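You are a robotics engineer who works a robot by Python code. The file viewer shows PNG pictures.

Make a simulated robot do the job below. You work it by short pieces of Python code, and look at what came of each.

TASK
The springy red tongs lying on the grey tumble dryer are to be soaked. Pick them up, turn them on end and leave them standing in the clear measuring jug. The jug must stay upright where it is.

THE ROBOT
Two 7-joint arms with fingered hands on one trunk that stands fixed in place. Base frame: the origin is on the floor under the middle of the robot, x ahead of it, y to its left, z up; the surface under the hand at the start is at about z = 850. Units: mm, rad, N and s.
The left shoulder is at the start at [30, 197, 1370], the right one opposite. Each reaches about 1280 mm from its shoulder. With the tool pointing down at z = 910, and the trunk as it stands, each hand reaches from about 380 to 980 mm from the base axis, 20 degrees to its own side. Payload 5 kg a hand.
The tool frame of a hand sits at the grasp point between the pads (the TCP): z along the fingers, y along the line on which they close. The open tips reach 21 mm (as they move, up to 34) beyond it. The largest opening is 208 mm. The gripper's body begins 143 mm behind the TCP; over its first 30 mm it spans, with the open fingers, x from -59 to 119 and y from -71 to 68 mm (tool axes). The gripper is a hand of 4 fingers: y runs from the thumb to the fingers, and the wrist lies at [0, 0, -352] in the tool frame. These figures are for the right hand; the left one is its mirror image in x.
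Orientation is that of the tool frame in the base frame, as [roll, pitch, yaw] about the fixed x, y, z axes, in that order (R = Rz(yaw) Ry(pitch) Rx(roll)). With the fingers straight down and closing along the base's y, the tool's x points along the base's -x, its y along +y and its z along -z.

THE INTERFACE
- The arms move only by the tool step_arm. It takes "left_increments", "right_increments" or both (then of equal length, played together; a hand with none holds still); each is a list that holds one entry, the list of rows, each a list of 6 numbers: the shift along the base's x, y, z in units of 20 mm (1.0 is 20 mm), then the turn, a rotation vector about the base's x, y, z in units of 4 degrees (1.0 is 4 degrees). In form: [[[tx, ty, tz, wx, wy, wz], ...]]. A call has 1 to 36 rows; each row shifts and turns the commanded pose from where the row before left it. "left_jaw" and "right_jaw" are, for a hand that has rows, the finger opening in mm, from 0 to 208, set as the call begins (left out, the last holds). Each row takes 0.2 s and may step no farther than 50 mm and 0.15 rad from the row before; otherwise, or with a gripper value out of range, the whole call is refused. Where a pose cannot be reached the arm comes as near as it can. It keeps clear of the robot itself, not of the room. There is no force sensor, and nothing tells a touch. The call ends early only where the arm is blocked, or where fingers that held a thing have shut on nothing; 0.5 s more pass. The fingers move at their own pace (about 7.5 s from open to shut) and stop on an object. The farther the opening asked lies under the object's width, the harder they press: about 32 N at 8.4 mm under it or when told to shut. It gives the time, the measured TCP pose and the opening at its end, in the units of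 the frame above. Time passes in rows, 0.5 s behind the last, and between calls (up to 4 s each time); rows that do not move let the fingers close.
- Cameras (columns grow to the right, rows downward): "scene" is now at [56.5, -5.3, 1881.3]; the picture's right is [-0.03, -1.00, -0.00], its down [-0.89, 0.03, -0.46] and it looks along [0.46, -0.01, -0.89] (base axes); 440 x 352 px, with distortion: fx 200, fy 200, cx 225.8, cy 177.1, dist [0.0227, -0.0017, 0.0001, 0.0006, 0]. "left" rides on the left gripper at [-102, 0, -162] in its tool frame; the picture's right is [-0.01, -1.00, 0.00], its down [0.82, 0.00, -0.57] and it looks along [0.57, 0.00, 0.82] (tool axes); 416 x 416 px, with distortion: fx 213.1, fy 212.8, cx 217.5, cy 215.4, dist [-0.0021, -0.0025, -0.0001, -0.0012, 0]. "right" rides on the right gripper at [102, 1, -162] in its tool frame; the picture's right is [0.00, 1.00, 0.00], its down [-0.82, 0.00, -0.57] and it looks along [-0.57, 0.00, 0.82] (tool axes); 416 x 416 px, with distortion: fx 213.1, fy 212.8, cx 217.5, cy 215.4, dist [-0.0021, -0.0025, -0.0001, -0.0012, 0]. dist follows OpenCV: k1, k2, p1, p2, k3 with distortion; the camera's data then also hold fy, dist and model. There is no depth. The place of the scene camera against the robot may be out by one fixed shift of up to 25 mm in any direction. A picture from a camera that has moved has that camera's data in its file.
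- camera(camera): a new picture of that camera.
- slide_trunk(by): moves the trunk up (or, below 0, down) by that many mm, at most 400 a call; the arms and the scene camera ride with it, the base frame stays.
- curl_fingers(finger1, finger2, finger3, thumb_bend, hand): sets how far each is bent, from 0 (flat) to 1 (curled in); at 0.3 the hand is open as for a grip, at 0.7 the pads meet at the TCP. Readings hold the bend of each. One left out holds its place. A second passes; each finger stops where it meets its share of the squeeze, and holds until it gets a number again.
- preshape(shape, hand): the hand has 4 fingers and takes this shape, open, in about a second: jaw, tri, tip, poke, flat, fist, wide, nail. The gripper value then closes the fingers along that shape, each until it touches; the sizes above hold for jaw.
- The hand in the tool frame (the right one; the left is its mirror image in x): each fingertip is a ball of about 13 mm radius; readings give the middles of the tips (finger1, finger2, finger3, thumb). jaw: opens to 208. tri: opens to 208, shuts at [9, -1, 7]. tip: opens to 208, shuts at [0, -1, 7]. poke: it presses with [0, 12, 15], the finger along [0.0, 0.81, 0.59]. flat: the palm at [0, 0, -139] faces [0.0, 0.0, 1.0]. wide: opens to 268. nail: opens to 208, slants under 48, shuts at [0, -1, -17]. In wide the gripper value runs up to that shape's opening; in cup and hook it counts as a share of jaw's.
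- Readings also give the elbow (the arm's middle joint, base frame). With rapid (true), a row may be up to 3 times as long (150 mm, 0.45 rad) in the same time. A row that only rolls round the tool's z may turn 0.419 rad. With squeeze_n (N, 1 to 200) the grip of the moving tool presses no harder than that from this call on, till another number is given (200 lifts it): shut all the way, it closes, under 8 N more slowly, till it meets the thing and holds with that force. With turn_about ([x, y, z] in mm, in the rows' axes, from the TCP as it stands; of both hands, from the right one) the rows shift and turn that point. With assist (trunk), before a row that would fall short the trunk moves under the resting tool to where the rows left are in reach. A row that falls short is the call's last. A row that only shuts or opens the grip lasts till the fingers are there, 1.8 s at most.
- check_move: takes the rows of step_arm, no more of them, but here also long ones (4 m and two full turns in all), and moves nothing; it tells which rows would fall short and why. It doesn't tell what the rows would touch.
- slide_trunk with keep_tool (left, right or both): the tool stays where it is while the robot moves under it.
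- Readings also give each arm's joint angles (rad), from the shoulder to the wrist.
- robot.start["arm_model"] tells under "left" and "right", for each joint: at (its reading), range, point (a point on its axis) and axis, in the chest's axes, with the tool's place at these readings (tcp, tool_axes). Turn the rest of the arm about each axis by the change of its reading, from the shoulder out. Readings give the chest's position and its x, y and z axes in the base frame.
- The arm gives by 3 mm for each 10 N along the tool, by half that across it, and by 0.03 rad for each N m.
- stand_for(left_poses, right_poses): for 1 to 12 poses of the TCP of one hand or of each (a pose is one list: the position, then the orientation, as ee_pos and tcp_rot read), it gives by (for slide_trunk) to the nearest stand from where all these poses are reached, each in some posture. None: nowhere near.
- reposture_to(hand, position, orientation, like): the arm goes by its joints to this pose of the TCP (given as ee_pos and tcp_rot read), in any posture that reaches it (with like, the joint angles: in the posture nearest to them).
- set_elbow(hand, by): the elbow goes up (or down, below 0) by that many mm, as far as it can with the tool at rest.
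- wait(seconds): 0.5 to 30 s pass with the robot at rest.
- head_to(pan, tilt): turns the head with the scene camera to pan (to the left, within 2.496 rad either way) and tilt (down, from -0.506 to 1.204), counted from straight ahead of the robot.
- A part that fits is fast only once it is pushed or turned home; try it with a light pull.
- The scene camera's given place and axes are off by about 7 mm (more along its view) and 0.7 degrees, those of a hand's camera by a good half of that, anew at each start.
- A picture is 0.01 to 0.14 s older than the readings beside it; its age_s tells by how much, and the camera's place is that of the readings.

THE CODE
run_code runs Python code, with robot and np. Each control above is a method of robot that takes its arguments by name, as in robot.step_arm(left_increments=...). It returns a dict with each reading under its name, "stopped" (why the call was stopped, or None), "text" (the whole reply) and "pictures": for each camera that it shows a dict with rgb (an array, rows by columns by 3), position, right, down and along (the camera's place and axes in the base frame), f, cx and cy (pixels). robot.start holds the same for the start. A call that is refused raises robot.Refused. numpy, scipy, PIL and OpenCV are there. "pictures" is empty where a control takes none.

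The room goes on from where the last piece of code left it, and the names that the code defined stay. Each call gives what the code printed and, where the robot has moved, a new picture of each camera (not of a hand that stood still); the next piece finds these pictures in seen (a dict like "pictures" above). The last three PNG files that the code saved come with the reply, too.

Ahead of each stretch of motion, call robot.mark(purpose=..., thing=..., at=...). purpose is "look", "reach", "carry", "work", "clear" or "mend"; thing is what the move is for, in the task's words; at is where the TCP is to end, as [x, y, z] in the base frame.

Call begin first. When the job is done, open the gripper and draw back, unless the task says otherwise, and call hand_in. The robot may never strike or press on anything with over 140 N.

Request:
begin()

```text
The code runs in /workdir/runs/start0.
time: 0.0
left_ee_pos: [651.3, 34.7, 1050.2]
left_tcp_rot: [3.14, -0.003, -3.14]
left_gripper_width: 208.0
left_shape: jaw
left_bend: [0.3, 0.3, 0.3, 0.3]
left_fingertips: [[-36.8, 117.0, 8.6], [0.4, 117.7, 8.5], [37.2, 117.7, 7.7], [0.0, -119.7, 6.1]]
left_joint angles: [-0.656, 0.827, -0.539, 1.805, 0.079, 0.677, 1.761]
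left_elbow: [340.9, 98.0, 1720.9]
right_ee_pos: [541.1, -453.4, 1085.2]
right_tcp_rot: [3.141, -0.002, -3.141]
right_gripper_width: 208.0
right_shape: jaw
right_bend: [0.3, 0.3, 0.3, 0.3]
right_fingertips: [[36.8, 116.0, 8.7], [-0.2, 116.3, 8.8], [-36.5, 116.0, 9.7], [-0.5, -118.7, 5.1]]
right_joint angles: [0.244, 0.358, -0.188, 1.998, -0.407, 0.684, -1.686]
right_elbow: [228.2, -400.3, 1757.9]
trunk travel left (down, up): [-223.0, 267.0]
chest position: [4.2, -2.0, 1368.4]
chest axes: [[1.0, 0.0004, -0.0037], [-0.0004, 1.0, 0.0016], [0.0037, -0.0016, 1.0]]
head pan, tilt: [-0.03, 1.086]
at 0 s; pictures: scene, right, left
```

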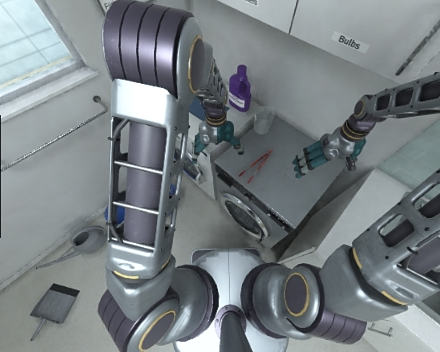

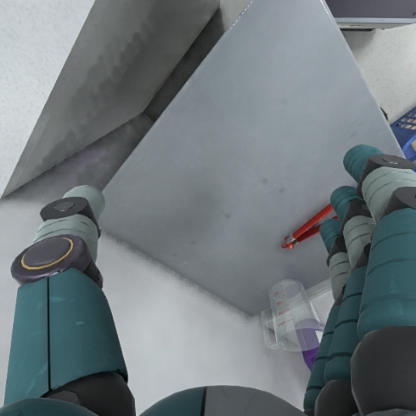

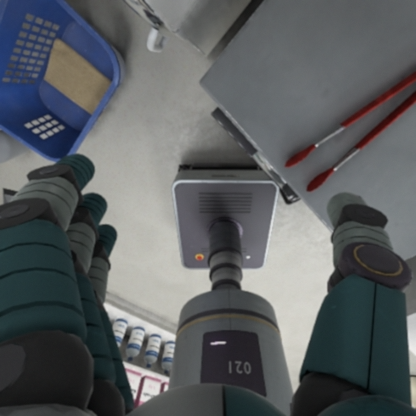

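```python
import cv2
from PIL import Image
print(robot.start.keys())
P0=robot.start['pictures']
for k,v in P0.items():
    print(k,{a:b for a,b in v.items() if a!='rgb'})
def up(p,name,box=None,s=3):
    im=Image.fromarray(np.asarray(p['rgb']).astype(np.uint8))
    if box: im=im.crop(box)
    im=im.resize((im.width*s,im.height*s),Image.BICUBIC); im.save(name)
up(P0['scene'],'s.png',(190,50,370,260),6)
up(P0['right'],'r.png',(230,170,380,400),5)
up(P0['left'],'l.png',(200,0,416,230),5)
print(robot.start['arm_model'])
```

```text
dict_keys(['stopped', 'text', 'time', 'left_ee_pos', 'left_tcp_rot', 'left_gripper_width', 'left_shape', 'left_bend', 'left_fingertips', 'left_joint angles', 'left_elbow', 'right_ee_pos', 'right_tcp_rot', 'right_gripper_width', 'right_shape', 'right_bend', 'right_fingertips', 'right_joint angles', 'right_elbow', 'trunk travel left (down, up)', 'chest position', 'chest axes', 'head pan, tilt', 'pictures', 'arm_model'])
scene {'position': array([  56.5,   -5.3, 1881.3]), 'right': array([-0.0293, -0.9996, -0.0015]), 'down': array([-0.8857,  0.0266, -0.4636]), 'along': array([ 0.4634, -0.0123, -0.8861]), 'f': 200.0, 'cx': 225.8, 'cy': 177.1, 'fy': 200.0, 'dist': array([ 0.0227, -0.0017,  0.0001,  0.0006,  0.    ]), 'model': 'radial', 'age_s': 0.016}
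right {'position': array([ 438.5, -453.9, 1247.4]), 'right': array([3.1e-03, 1.0e+00, 9.0e-04]), 'down': array([ 0.8214, -0.0031,  0.5703]), 'along': array([ 0.5703, -0.001 , -0.8214]), 'f': 213.1, 'cx': 217.5, 'cy': 215.4, 'fy': 212.8, 'dist': array([-0.0021, -0.0025, -0.0001, -0.0012,  0.    ]), 'model': 'radial', 'age_s': 0.026}
left {'position': array([ 753.5,   35.4, 1210.4]), 'right': array([ 5.8e-03, -1.0e+00,  1.0e-04]), 'down': array([-0.8203, -0.0047,  0.5719]), 'along': array([-0.5719, -0.0034, -0.8203]), 'f': 213.1, 'cx': 217.5, 'cy': 215.4, 'fy': 212.8, 'dist': array([-0.0021, -0.0025, -0.0001, -0.0012,  0.    ]), 'model': 'radial', 'age_s': 0.036}
{'left': {'at': [-0.65624, 0.82641, -0.53913, 1.80537, 0.07819, 0.67701, 1.76139], 'range': [[-2.25147, 2.25147], [-1.46608, 2.05949], [-2.56563, 2.56563], [0.03491, 2.56563], [-2.86234, 2.86234], [-2.00713, 2.00713], [-3.00197, 3.00197]], 'point': [[25.6, 137.7, -165.6], [24.9, 199.0, 1.5], [108.2, 172.0, 115.3], [335.8, 101.8, 354.6], [455.5, 75.2, 272.2], [641.7, 39.1, 39.4], [642.1, 38.9, -30.6]], 'axis': [[-0.0035, 0.3444, 0.9388], [0.6112, 0.7438, -0.2706], [-0.5798, 0.1881, -0.7928], [0.248, 0.9676, 0.0482], [-0.6201, 0.1203, 0.7753], [0.1891, 0.982, -0.0011], [-0.0063, 0.0024, 1.0]], 'slides': [False, False, False, False, False, False, False], 'tcp': [643.9, 38.3, -312.8], 'tool_axes': [[-1.0, -0.0004, -0.0063], [-0.0004, 1.0, -0.0024], [0.0063, -0.0024, -1.0]]}, 'right': {'at': [0.2447, 0.35797, -0.18832, 1.99788, -0.40631, 0.68452, -1.68529], 'range': [[-2.25147, 2.25147], [-1.46608, 2.05949], [-2.56563, 2.56563], [0.03491, 2.56563], [-2.86234, 2.86234], [-2.00713, 2.00713], [-3.00197, 3.00197]], 'point': [[25.6, -134.0, -165.2], [24.9, -194.7, 2.1], [73.3, -252.1, 124.5], [222.7, -397.2, 390.2], [340.5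, -427.9, 306.6], [530.7, -450.0, 75.3], [531.1, -450.2, 5.3]], 'axis': [[0.0035, 0.3414, -0.9399], [0.241, 0.9119, 0.3322], [0.3368, -0.3996, 0.8526], [0.4071, 0.8783, 0.2508], [0.6333, -0.0736, -0.7704], [0.1138, 0.9935, -0.0013], [0.0065, -0.0021, -1.0]], 'slides': [False, False, False, False, False, False, False], 'tcp': [533.0, -450.8, -276.9], 'tool_axes': [[-1.0, -0.0005, -0.0065], [-0.0005, 1.0, -0.0021], [0.0065, -0.0021, -1.0]]}}
at 0 s; pictures: s.png, r.png, l.png
```

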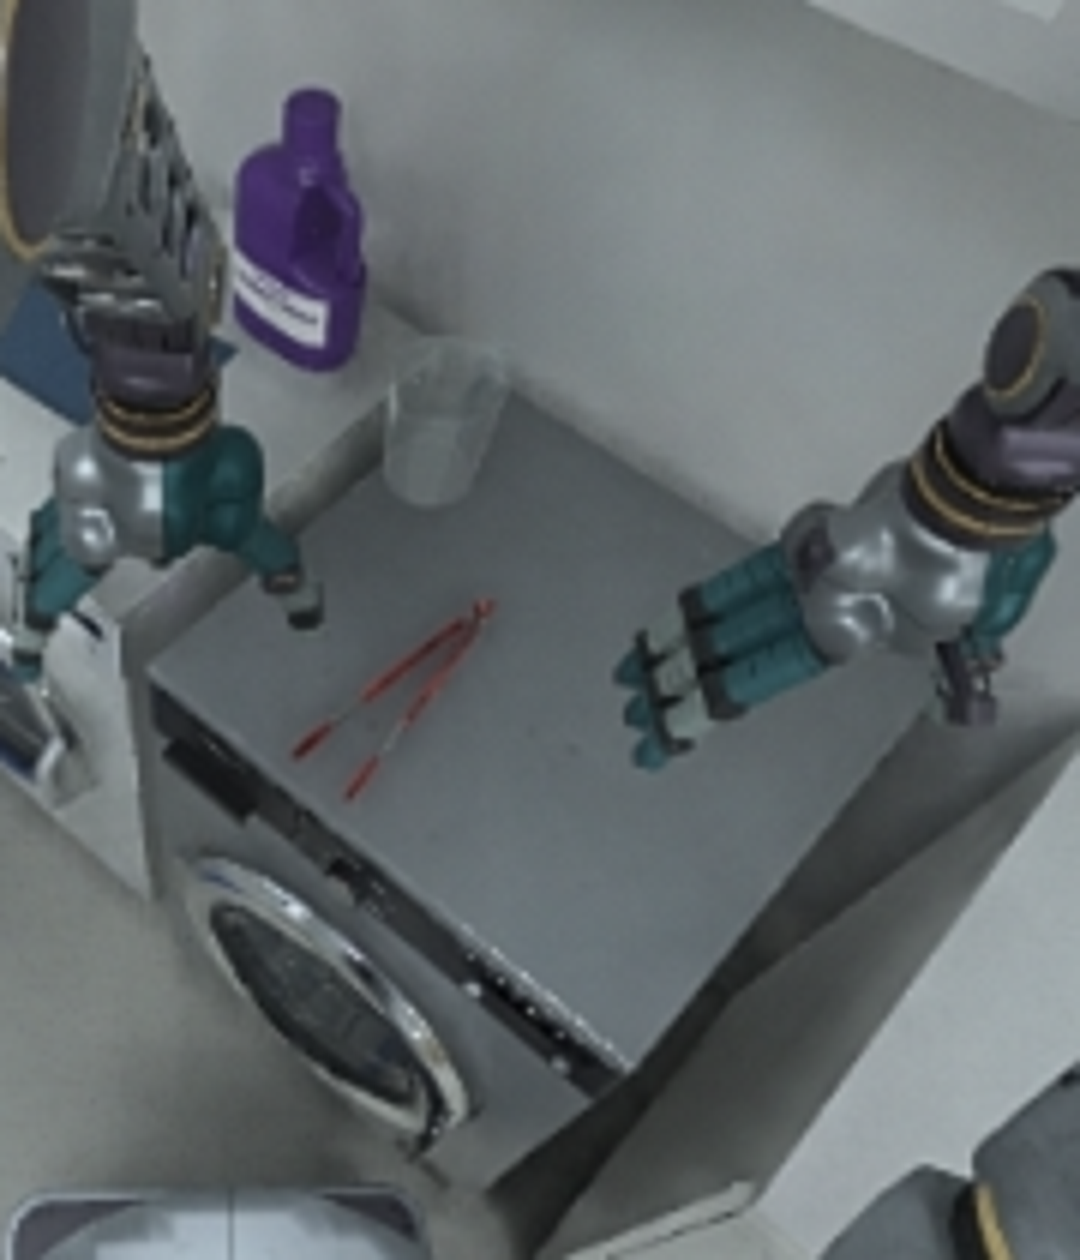

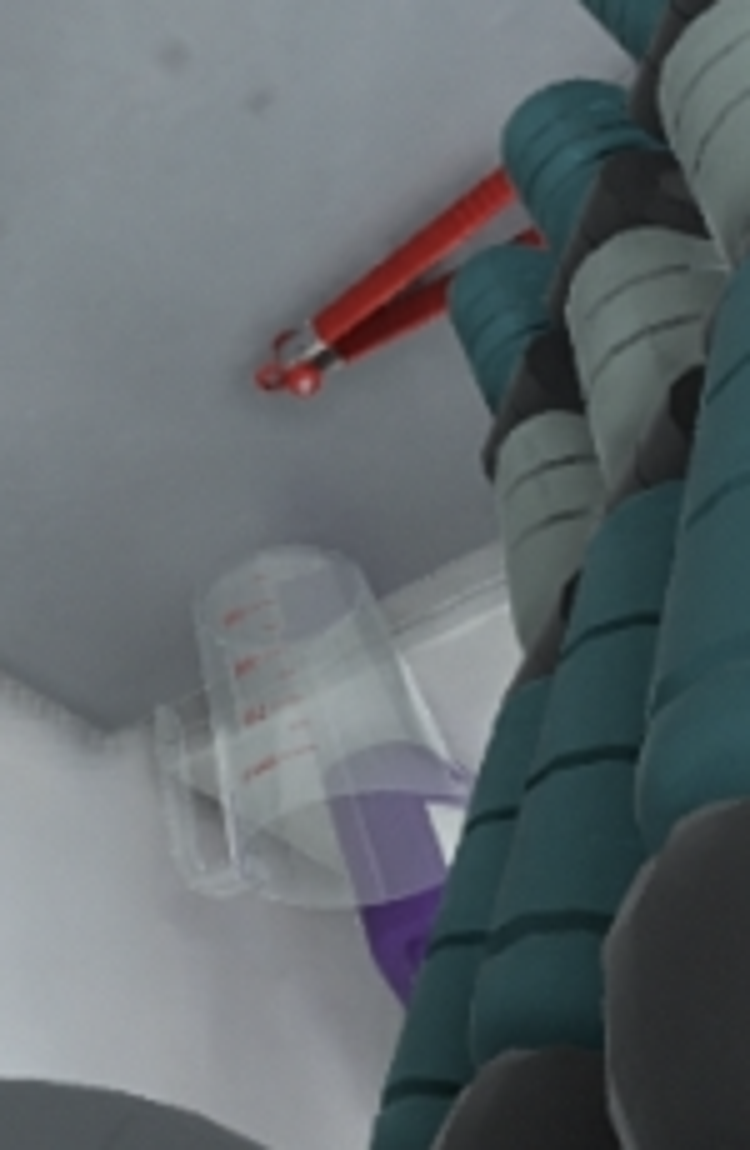

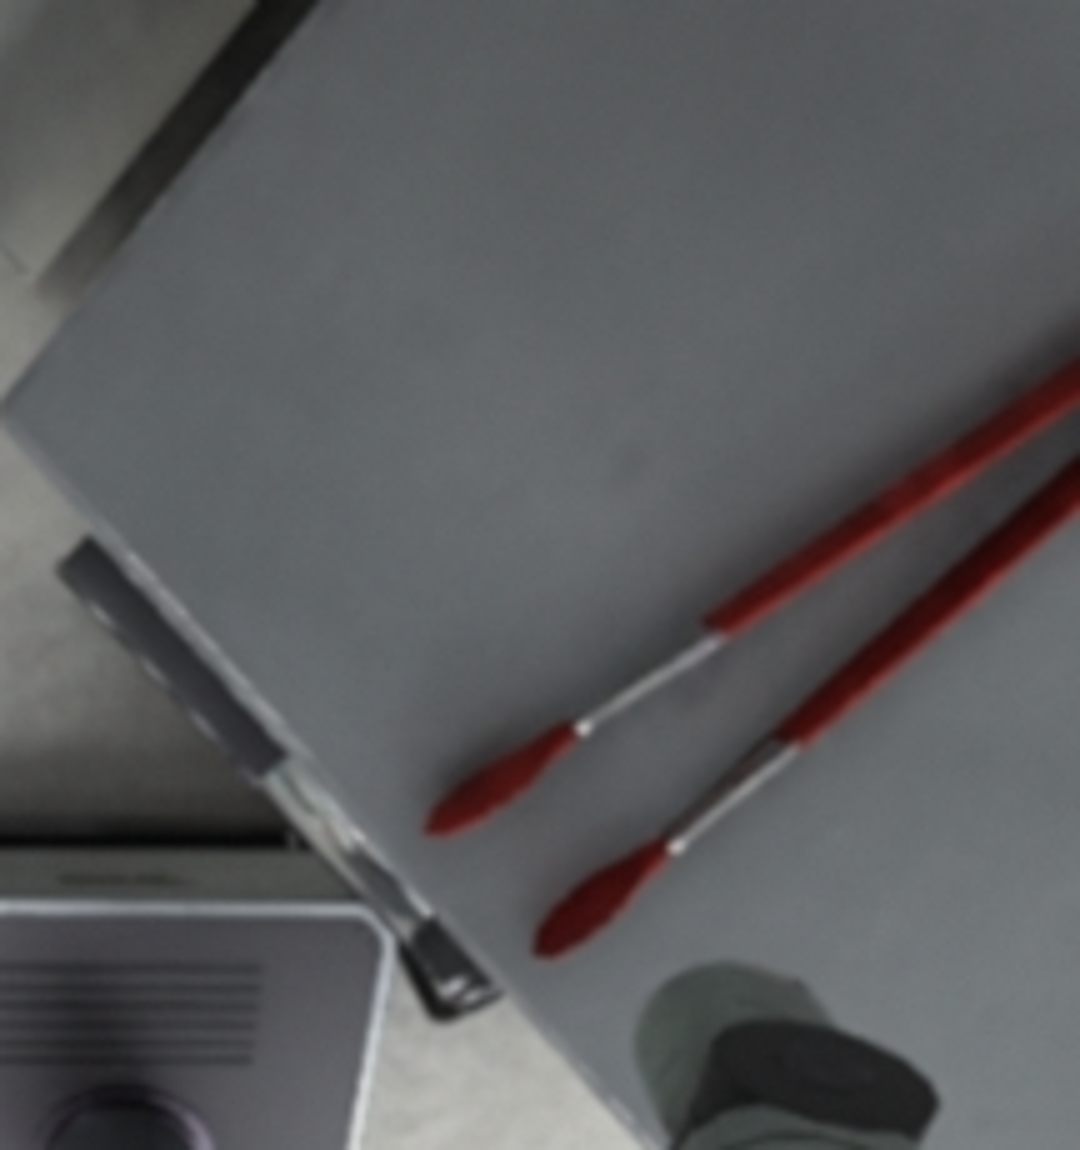

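```python
def ray(p,u,v):
    K=np.array([[p['f'],0,p['cx']],[0,p.get('fy',p['f']),p['cy']],[0,0,1]])
    x,y=cv2.undistortPoints(np.array([[[u,v]]],float),K,np.array(p['dist'],float))[0,0]
    d=np.array(p['right'])*x+np.array(p['down'])*y+np.array(p['along'])
    return np.array(p['position'],float),d/np.linalg.norm(d)
def onz(p,u,v,z):
    o,d=ray(p,u,v); return o+d*(z-o[2])/d[2]
def proj(p,X):
    X=np.atleast_2d(np.array(X,float))-p['position']
    c=np.c_[X@p['right'],X@p['down'],X@p['along']]
    K=np.array([[p['f'],0,p['cx']],[0,p.get('fy',p['f']),p['cy']],[0,0,1]])
    return cv2.projectPoints(c,np.zeros(3),np.zeros(3),K,np.array(p['dist'],float))[0][:,0]
def tri(obs):
    A=np.zeros((3,3));b=np.zeros(3);rs=[]
    for p,u,v in obs:
        o,d=ray(p,u,v);M=np.eye(3)-np.outer(d,d);A+=M;b+=M@o;rs.append((o,M))
    X=np.linalg.solve(A,b)
    return X.round(1),[round(np.linalg.norm(M@(X-o)),1) for o,M in rs]
S=lambda x,y:(P0['scene'],190+(x+.5)/6-.5,50+(y+.5)/6-.5)
Rr=lambda x,y:(P0['right'],230+(x+.5)/5-.5,170+(y+.5)/5-.5)
L=lambda x,y:(P0['left'],200+(x+.5)/5-.5,(y+.5)/5-.5)
print('tipA',tri([S(295,757),L(427,830)]))
print('tipB',tri([S(349,799),L(538,952)]))
print('gripA end',tri([S(365,697),L(715,630)]))
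print('gripB end',tri([S(409,720),L(788,742)]))
print('corner',tri([S(146,667),L(0,408)]))
print('hinge',tri([S(478,613),Rr(298,360)]))
print('ring',tri([S(490,605),Rr(268,378)]))
print('jug base',tri([S(430,468),Rr(282,598)]))
print('jug rim',tri([S(447,378),Rr(360,850)]))
print('back corner',tri([S(500,372),Rr(110,738)]))
for z in (850,865):
  print(z,[onz(*a,z).round() for a in (S(295,757),L(427,830),S(349,799),L(538,952),S(490,605),Rr(268,378),S(430,468),Rr(282,598))])
up(P0['scene'],'s.png',(240,95,290,145),20)
up(P0['right'],'r.png',(250,265,340,365),10)
```

```text
tipA (array([607. , -92.8, 838.9]), [np.float64(3.7), np.float64(3.7)])
tipB (array([ 558.4, -143.1,  841.9]), [np.float64(2.4), np.float64(2.4)])
gripA end (array([ 675.7, -171.6,  837.6]), [np.float64(0.4), np.float64(0.4)])
gripB end (array([ 641.9, -209.1,  844. ]), [np.float64(2.8), np.float64(2.8)])
corner (array([734.9,  57.4, 811.6]), [np.float64(6.1), np.float64(6.1)])
hinge (array([ 755.8, -290. ,  879.9]), [np.float64(9.1), np.float64(9.1)])
ring (array([ 763.3, -302.9,  883.1]), [np.float64(9.5), np.float64(9.5)])
jug base (array([ 943.6, -262.5,  875.5]), [np.float64(4.0), np.float64(4.0)])
jug rim (array([ 943.7, -260.4, 1007.8]), [np.float64(6.3), np.float64(6.3)])
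back corner (array([1062.5, -350.6,  891.2]), [np.float64(1.6), np.float64(1.6)])
850 [array([602., -95., 850.]), array([611., -85., 850.]), array([ 556., -144.,  850.]), array([ 562., -137.,  850.]), array([ 775., -309.,  850.]), array([ 807., -289.,  850.]), array([ 961., -267.,  850.]), array([ 985., -250.,  850.])]
865 [array([595., -94., 865.]), array([617., -80., 865.]), array([ 548., -142.,  865.]), array([ 570., -130.,  865.]), array([ 765., -304.,  865.]), array([ 793., -295.,  865.]), array([ 948., -263.,  865.]), array([ 964., -257.,  865.])]
at 0 s; pictures: s.png, r.png
```

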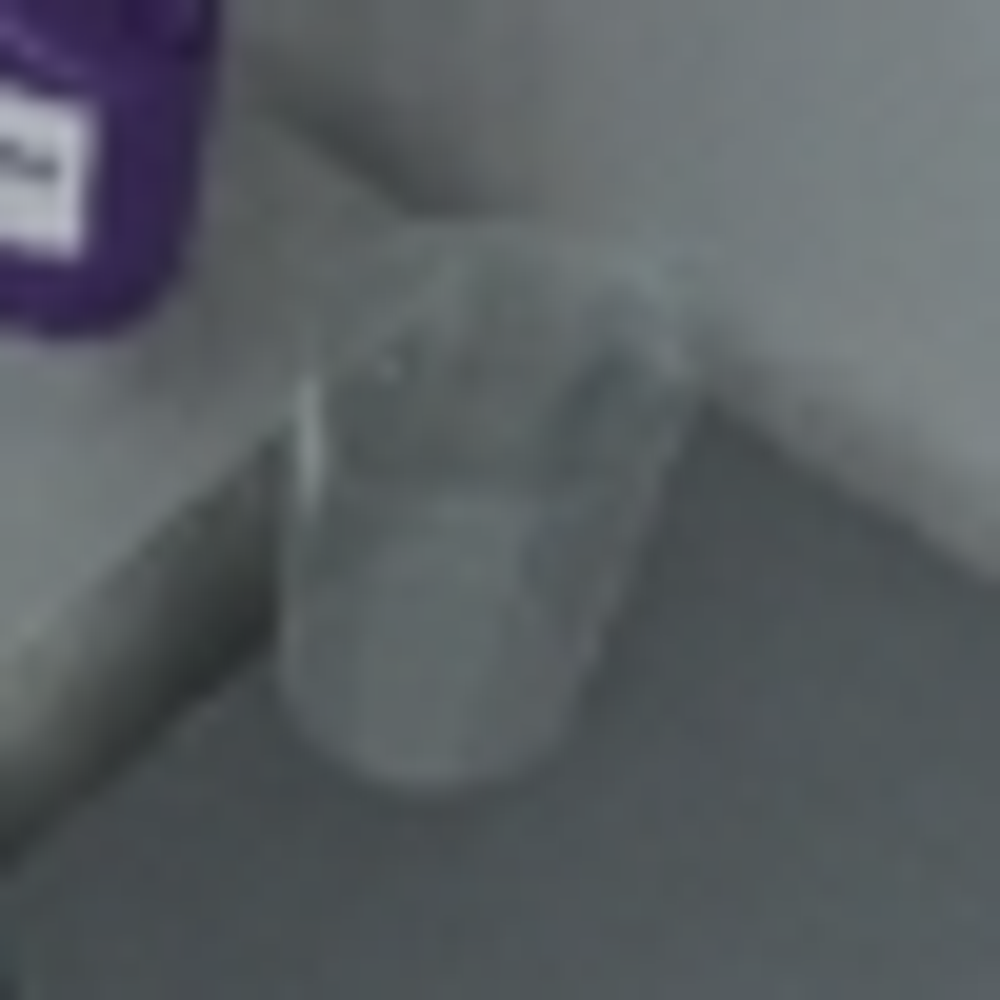

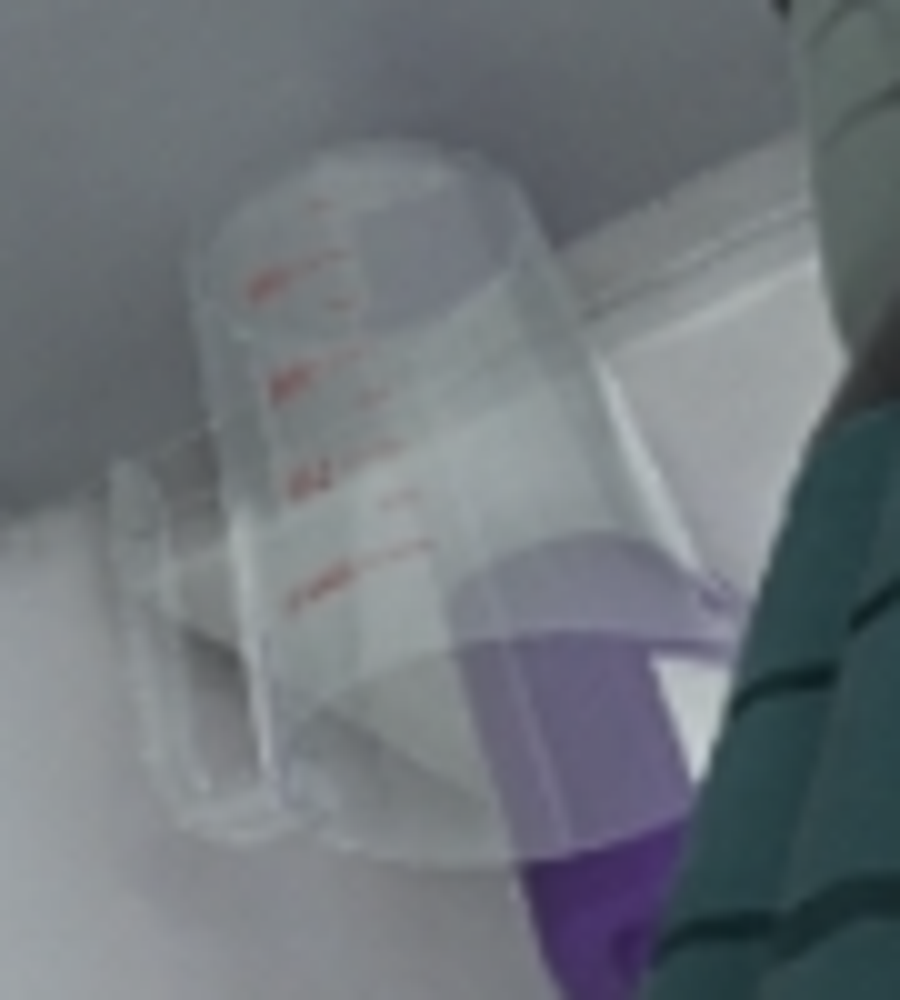

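```python
from scipy.spatial.transform import Rotation as Ro, Slerp
from scipy.optimize import least_squares
print('hinge',onz(*Rr(298,360),861),'hinge top',onz(*Rr(303,381),874),'corner',onz(*L(0,408),850),'back',onz(*Rr(110,738),850), onz(P0['right'],100,232,850))
R2=lambda x,y:(P0['right'],250+(x+.5)/10-.5,265+(y+.5)/10-.5)
def circ(pts):
    pts=np.array(pts)[:,:2]
    r=least_squares(lambda q:np.linalg.norm(pts-q[:2],axis=1)-q[2],[*pts.mean(0),50]);return r.x.round(1),r.fun.round(1)
base=[(188,265),(215,205),(290,158),(380,138),(470,152),(525,195)]
rim=[(275,745),(330,695),(440,650),(560,632),(330,835),(430,862),(530,865),(620,845),(690,815)]
print(circ([onz(*R2(*p),850) for p in base+[(330,338),(440,310)]]))
for z in (980,990,1000,1010,1020): print(z,circ([onz(*R2(*p),z) for p in rim]))
def RM(r): return Ro.from_euler('xyz',r)
def frame(x,z):
    x=np.array(x,float);z=np.array(z,float);x/=np.linalg.norm(x);z/=np.linalg.norm(z)
    return Ro.from_matrix(np.c_[x,np.cross(z,x),z])
def rows_from(poses):
    out=[]
    for (p0,r0),(p1,r1) in zip(poses[:-1],poses[1:]):
        out.append([*((np.array(p1)-p0)/20),*(np.degrees((r1*r0.inv()).as_rotvec())/4)])
    return [[float(x) for x in r] for r in out]
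def seg(p0,r0,p1,r1,n,ease=True):
    t=np.linspace(0,1,n+1)
    if ease: t=0.4*t+0.6*(3*t**2-2*t**3)
    t=np.clip(t,0,1)
    sl=Slerp([0,1],Ro.concatenate([r0,r1]))
    return [(np.array(p0)*(1-s)+np.array(p1)*s,sl(s)) for s in t]
a=np.array([.727,-.687,0])
Rg=frame(-a,[0,0,-1]); Rf=frame([0,0,-1],a)
p0=np.array(robot.start['left_ee_pos']);r0=RM(robot.start['left_tcp_rot'])
G=np.array([593,-105,0])+a*210
path=[(p0,r0),(G+[0,0,970],Rg),(G+[0,0,880],Rg),(G+[0,0,1000],Rg),(np.array([850,-230,1250]),Rf),(np.array([985,-250,1250]),Rf),(np.array([985,-250,1065]),Rf)]
print(G,robot.check_move(left_increments=[rows_from(path)])['text'])
up(P0['scene'],'s.png',None,3)
```

```text
hinge [ 784.65853457 -281.17123078  861.        ] hinge top [ 786.31849964 -282.08418677  874.        ] corner [736.8357375   60.77031229 850.        ] back [1137.61712138 -339.31996374  850.        ] [ 761.90987747 -736.08711036  850.        ]
(array([ 982.5, -252.6,   48.3]), array([ 1.9, -0.1, -1.4, -0.7,  0.1,  2.2, -0.1, -1.7]))
980 (array([1018.7, -237.1,   63. ]), array([ 2.3,  0.8, -0.6, -1. , -2.2, -1.5,  1.7,  0.8, -0.2]))
990 (array([ 997. , -245.2,   60.6]), array([ 2.2,  0.7, -0.5, -1. , -2.1, -1.5,  1.6,  0.8, -0.2]))
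1000 (array([ 975.3, -253.4,   58.3]), array([ 2.1,  0.7, -0.5, -0.9, -2. , -1.4,  1.6,  0.8, -0.2]))
1010 (array([ 953.6, -261.5,   55.9]), array([ 2. ,  0.7, -0.5, -0.9, -1.9, -1.4,  1.5,  0.7, -0.2]))
1020 (array([ 931.9, -269.6,   53.5]), array([ 1.9,  0.6, -0.5, -0.9, -1.9, -1.3,  1.5,  0.7, -0.2]))
[ 745.67 -249.27    0.  ] every row is in reach
left fingertips at the last pose, as now bent (base frame): [[1070.0, -169.0, 1103.0], [1071.0, -169.0, 1066.0], [1071.0, -169.0, 1029.0], [906.0, -340.0, 1066.0]]
at 0 s; pictures: scene, s.png
```

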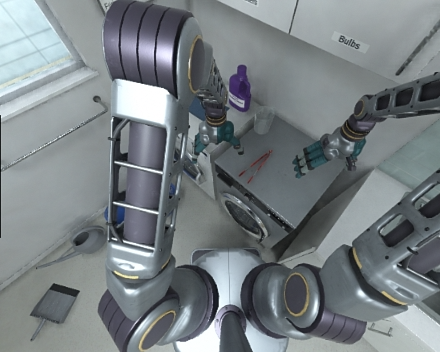

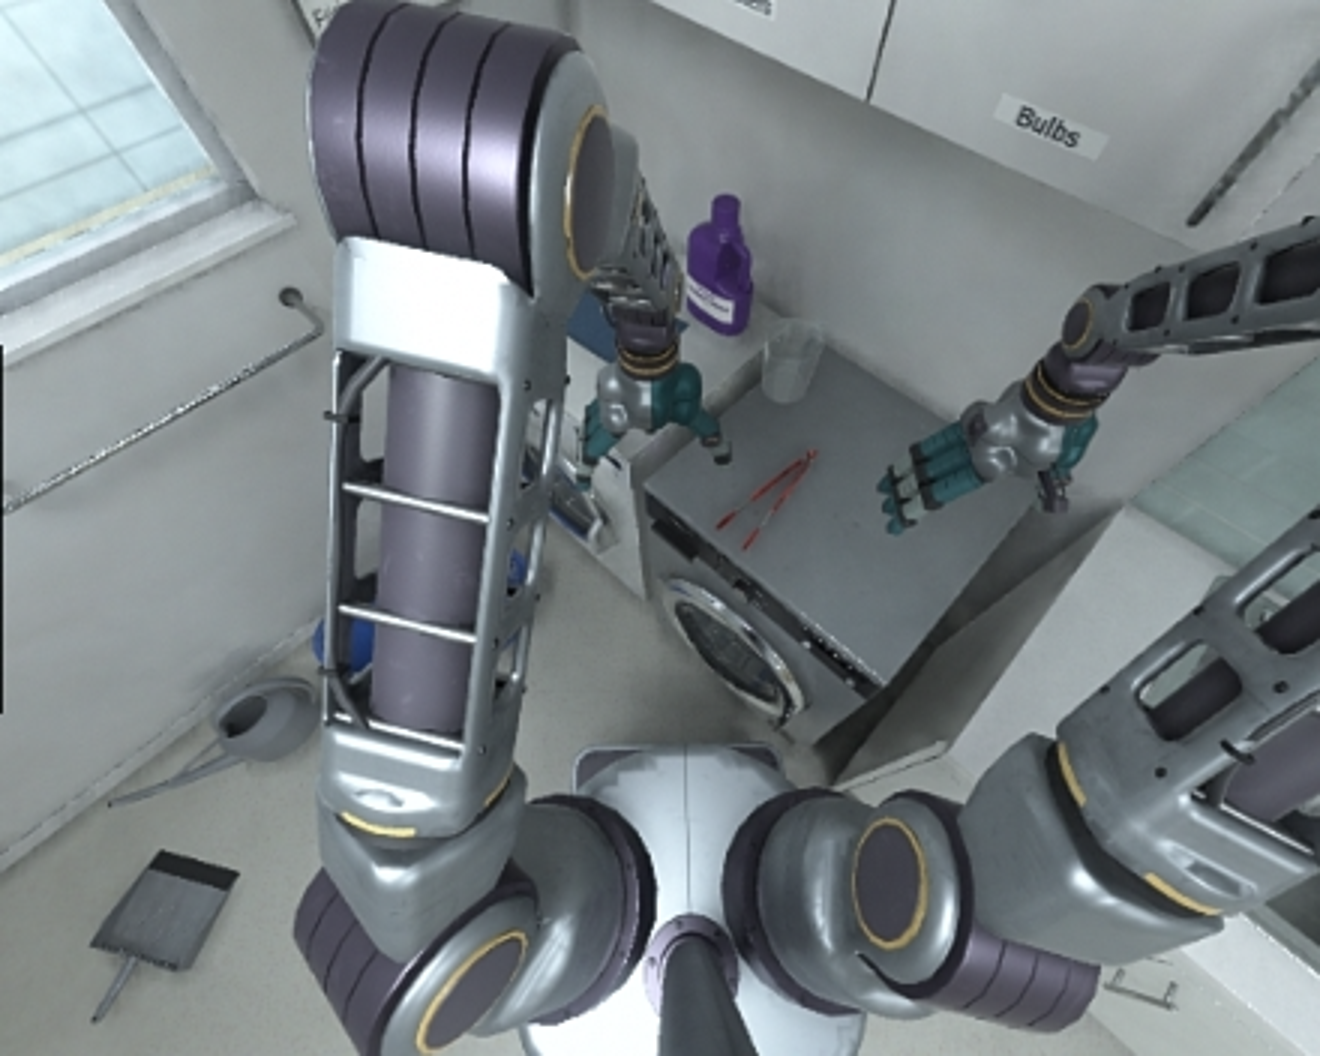

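```python
def show(r):
    for k in ['stopped','time','left_ee_pos','left_tcp_rot','left_gripper_width','left_bend','left_fingertips','left_joint angles','left_elbow','chest position']: print(k,r.get(k))
pre=G+[0,0,965]
robot.mark(purpose='reach',thing='red tongs',at=[float(G[0]),float(G[1]),880.0])
ps=seg(p0,r0,pre,Rg,20)
r=robot.step_arm(left_increments=[rows_from(ps)],left_jaw=70)
cmd=ps[-1];show(r)
```

```text
stopped None
time 5.3
left_ee_pos [744.2, -251.2, 964.5]
left_tcp_rot [-3.138, 0.004, 2.385]
left_gripper_width 70.3
left_bend [0.57, 0.57, 0.57, 0.56]
left_fingertips [[-37.6, 46.8, 8.1], [0.2, 46.7, 8.6], [36.8, 46.9, 7.8], [0.0, -51.3, 6.0]]
left_joint angles [-0.649, 1.316, -0.278, 1.065, -0.03, 0.951, 1.386]
left_elbow [410.8, -34.2, 1542.5]
chest position [4.8, -5.1, 1368.9]
at 5 s; pictures: scene, left
```

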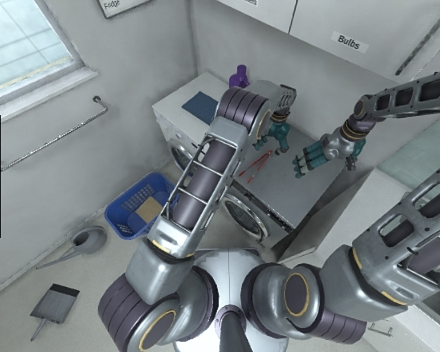

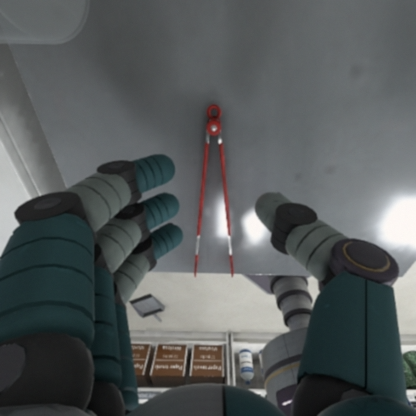

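```python
P1=dict(seen); P1['right']=robot.camera(camera='right')['pictures']['right']
up(P1['left'],'l.png',(170,90,260,290),7)
up(P1['left'],'l2.png',(0,0,120,70),8)
up(P1['right'],'r.png',(250,190,370,290),9)
```

```text
at 5 s; pictures: l.png, l2.png, r.png
```

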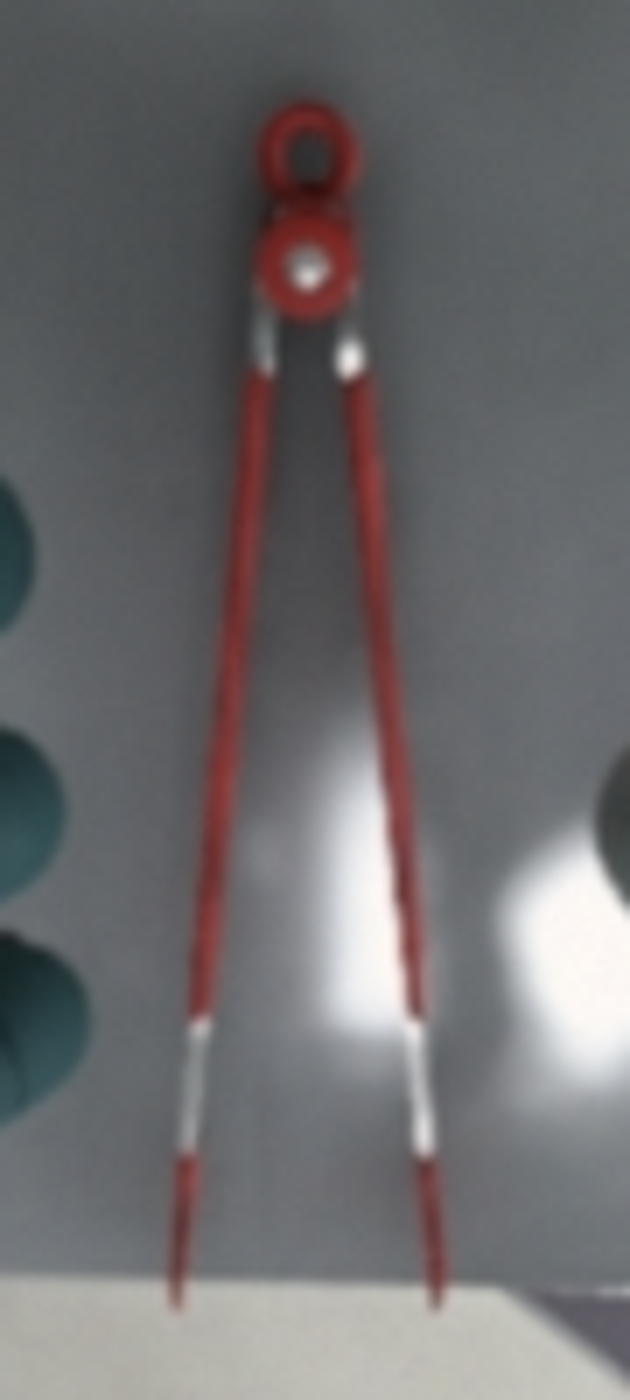

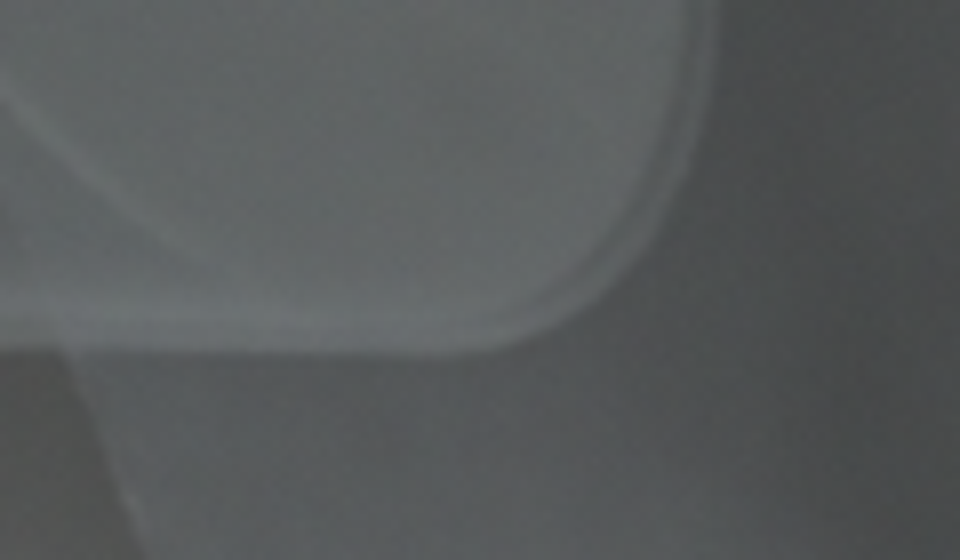

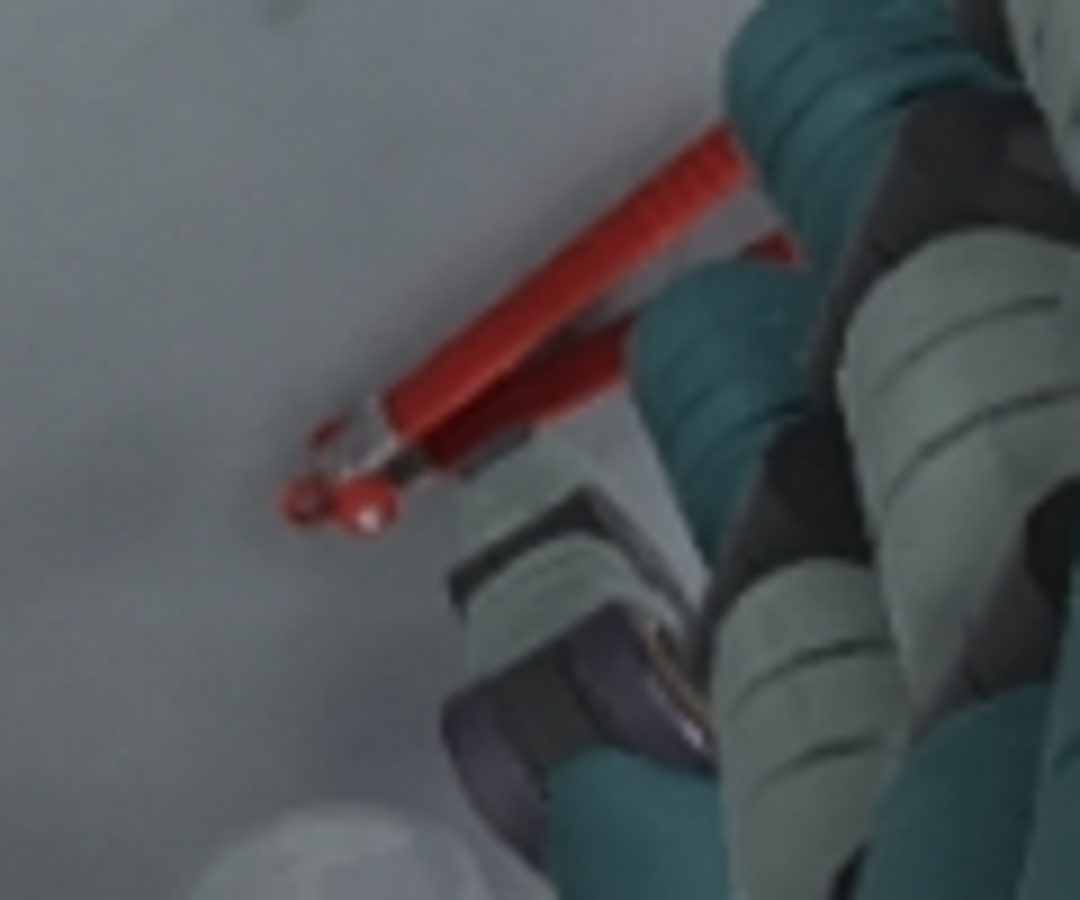

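```python
L1=lambda x,y:(P1['left'],170+(x+.5)/7-.5,90+(y+.5)/7-.5)
L1b=lambda x,y:(P1['left'],(x+.5)/8-.5,(y+.5)/8-.5)
R1=lambda x,y:(P1['right'],250+(x+.5)/9-.5,190+(y+.5)/9-.5)
print('rivet',tri([L1(307,266),R1(367,512)]))
print('ring',tri([L1(308,150),R1(305,502)]))
print('sleeveB top',tri([L1(353,378),R1(405,440)]))
print('tipA',tri([L1(175,1308),L(424,830)]))
print('tipB',tri([L1(438,1308),L(538,955)]))
print('padA',tri([L1(188,1153),L(578,732)]))
print('padB',tri([L1(424,1155),L(672,852)]))
print('slA',tri([L1(200,1020),L(722,634)]))
print('slB',tri([L1(415,1020),L(797,746)]))
print('spot',tri([(P1['left'],357,72),Rr(175,57)]),tri([(P1['left'],336,43),Rr(260,101)]))
for z in (850,):
    print([onz(*L1b(*p),z).round() for p in [(722,10),(700,160),(640,265),(560,330),(480,355)]])
    print(circ([onz(*L1b(*p),z) for p in [(722,10),(700,160),(640,265),(560,330),(480,355)]]))
print('edge',onz(*L1(0,1277),850),onz(*L1(500,1288),850),onz(*L(0,408),850),onz(*L(650,1148),850))
# fingertips projection check
pc=np.array(r['left_ee_pos']);rc=RM(r['left_tcp_rot'])
tips=pc+rc.apply(r['left_fingertips'])
print(tips.round(1),proj(P1['left'],tips).round(1),(proj(P1['right'],tips)-[250,190]+.5)*9)
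im=cv2.resize(np.ascontiguousarray(P1['left']['rgb']),None,fx=3,fy=3,interpolation=cv2.INTER_CUBIC)
for t in tips:
    u=proj(P1['left'],t)[0]; d=(t-P1['left']['position'])@P1['left']['along']
    cv2.circle(im,tuple(int(x) for x in (u+.5)*3),int(3*213*13/d),(255,255,0),1)
Image.fromarray(im[250:900,300:1000]).save('l.png')
```

```text
rivet (array([ 783.1, -281.3,  878.6]), [np.float64(2.1), np.float64(2.1)])
ring (array([ 793.6, -291.5,  863.1]), [np.float64(2.3), np.float64(2.3)])
sleeveB top (array([ 763.9, -273.5,  872.4]), [np.float64(2.0), np.float64(2.0)])
tipA (array([619.9, -76.6, 872.9]), [np.float64(0.0), np.float64(0.0)])
tipB (array([ 573.2, -126.2,  873. ]), [np.float64(0.1), np.float64(0.1)])
padA (array([ 654. , -118.9,  872.2]), [np.float64(1.7), np.float64(1.7)])
padB (array([ 615.2, -160.2,  873.6]), [np.float64(2.1), np.float64(2.1)])
slA (array([ 683.5, -153. ,  875.5]), [np.float64(0.9), np.float64(0.9)])
slB (array([ 650.8, -187.7,  876. ]), [np.float64(1.2), np.float64(1.2)])
spot (array([ 674.2, -393.9,  827.1]), [np.float64(53.5), np.float64(53.5)]) (array([ 704.2, -368.9,  847.2]), [np.float64(72.6), np.float64(72.6)])
[array([ 939., -268.,  850.]), array([ 934., -254.,  850.]), array([ 935., -240.,  850.]), array([ 938., -226.,  850.]), array([ 944., -216.,  850.])]
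(array([ 982.8, -246.5,   48.8]), array([-0.1,  0.2, -0.1, -0.1,  0.1]))
edge [644.38199466 -29.24445306 850.        ] [ 545.29003263 -127.06448775  850.        ] [736.8357375   60.77031229 850.        ] [ 467.15113676 -209.0718649   850.        ]
[[ 803.7 -243.   956.4]
 [ 776.1 -217.2  955.7]
 [ 749.6 -191.9  956.4]
 [ 709.  -288.5  958.7]] [[163.5 160.6]
 [169.3 199.4]
 [173.4 230.4]
 [274.4 201. ]] [[617.30928683 804.91464383]
 [762.72222427 722.55593462]
 [917.03395525 642.15578762]
 [523.26256537 513.95002351]]
at 5 s; pictures: l.png
```

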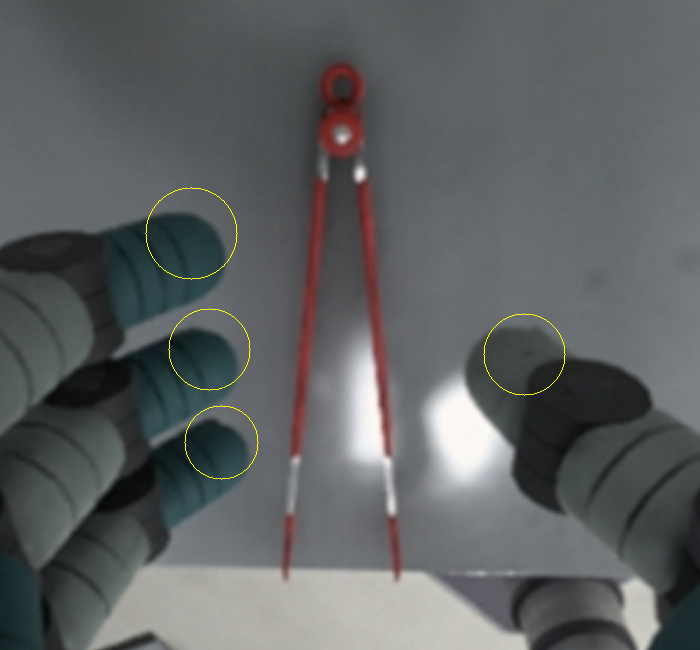

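```python
def tipsof(r,h): return np.array(r[h+'_ee_pos'])+RM(r[h+'_tcp_rot']).apply(r[h+'_fingertips'])
def overlay(p,T,name,box,s=3):
    im=cv2.resize(np.ascontiguousarray(p['rgb']),None,fx=s,fy=s,interpolation=cv2.INTER_CUBIC)
    for t in T:
        u=proj(p,t)[0]; d=(t-p['position'])@p['along']
        cv2.circle(im,tuple(int(x) for x in (u+.5)*s),int(s*p['f']*13/d),(255,255,0),1)
        print(name,((u+.5-box[:2])*s).round())
    Image.fromarray(im[box[1]*s:box[3]*s,box[0]*s:box[2]*s]).save(name)
overlay(P0['left'],tipsof(robot.start,'left'),'l.png',np.array([30,130,400,280]),4)
overlay(P1['right'],np.r_[tipsof(r,'right'),tipsof(r,'left')[3:]],'r.png',np.array([40,120,410,290]),4)
overlay(P0['scene'],np.r_[tipsof(robot.start,'right'),tipsof(robot.start,'left')],'s.png',np.array([180,120,370,200]),7)
r1=r
```

```text
l.png [184. 134.]
l.png [242. 289.]
l.png [289. 415.]
l.png [1273.  296.]
r.png [1268.  173.]
r.png [1212.  325.]
r.png [1163.  443.]
r.png [199. 340.]
r.png [1073.  508.]
s.png [810. 354.]
s.png [799. 306.]
s.png [789. 262.]
s.png [1154.  293.]
s.png [ 88. 179.]
s.png [ 85. 220.]
s.png [ 82. 262.]
s.png [411. 209.]
at 5 s; pictures: l.png, r.png, s.png
```

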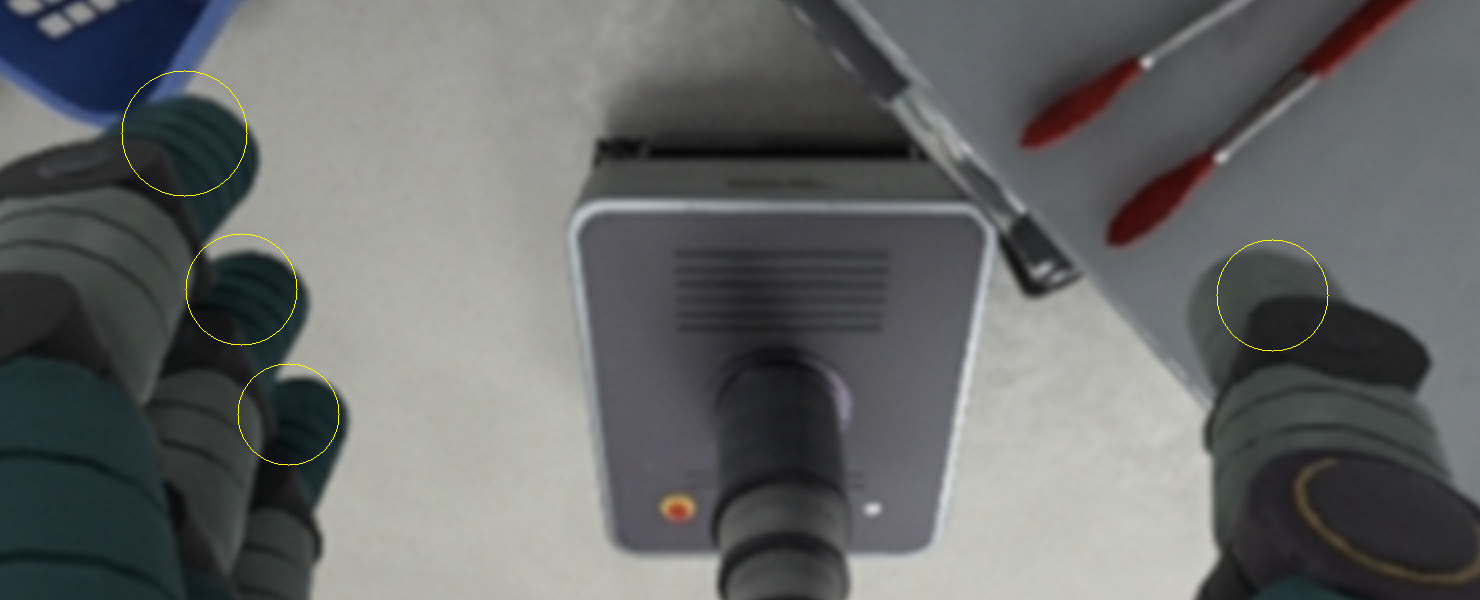

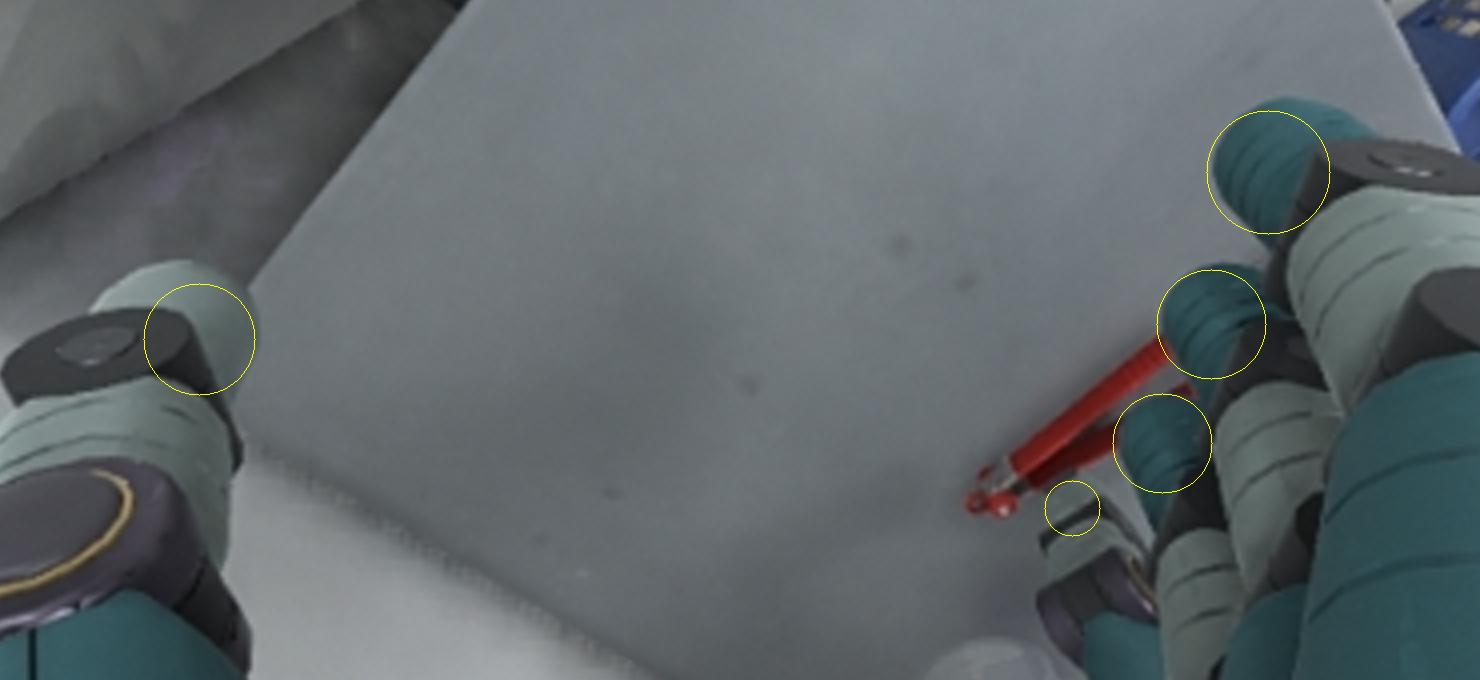

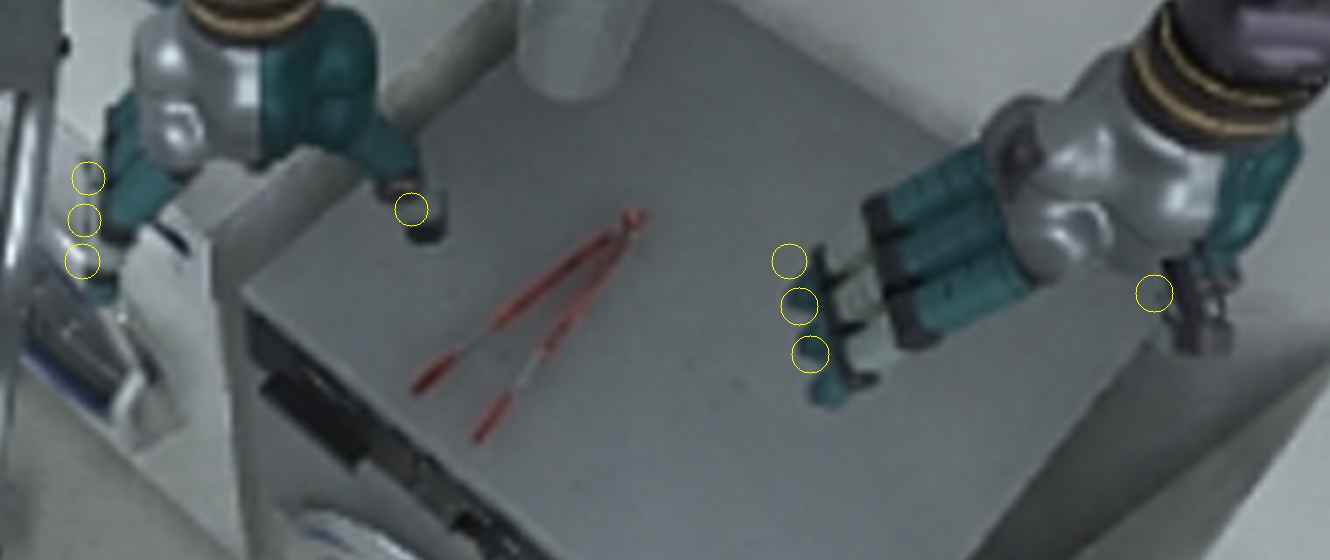

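```python
def avg(cam,n=6):
    ps=[robot.camera(camera=cam)['pictures'][cam] for _ in range(n)]
    p=dict(ps[-1]);p['rgb']=np.mean([q['rgb'].astype(float) for q in ps],0);return p
A1={c:avg(c) for c in ('left','right')}
def ortho(p,z,x0,x1,y0,y1,s=2):
    xs=np.arange(x1,x0,-1/s);ys=np.arange(y1,y0,-1/s)
    X,Y=np.meshgrid(xs,ys,indexing='ij')
    uv=proj(p,np.c_[X.ravel(),Y.ravel(),np.full(X.size,z)]).astype(np.float32).reshape(*X.shape,2)
    return cv2.remap(np.asarray(p['rgb'],np.float32),uv[...,0],uv[...,1],cv2.INTER_CUBIC)
o=[]
for c in ('left','right'):
    g=ortho(A1[c],850,520,850,-500,-220).mean(2)
    o.append(np.clip(128+10*(cv2.GaussianBlur(g,(0,0),2)-cv2.GaussianBlur(g,(0,0),20)),0,255))
Image.fromarray(np.hstack(o).astype(np.uint8)).save('o.png')
```

```text
at 5 s; pictures: o.png
```

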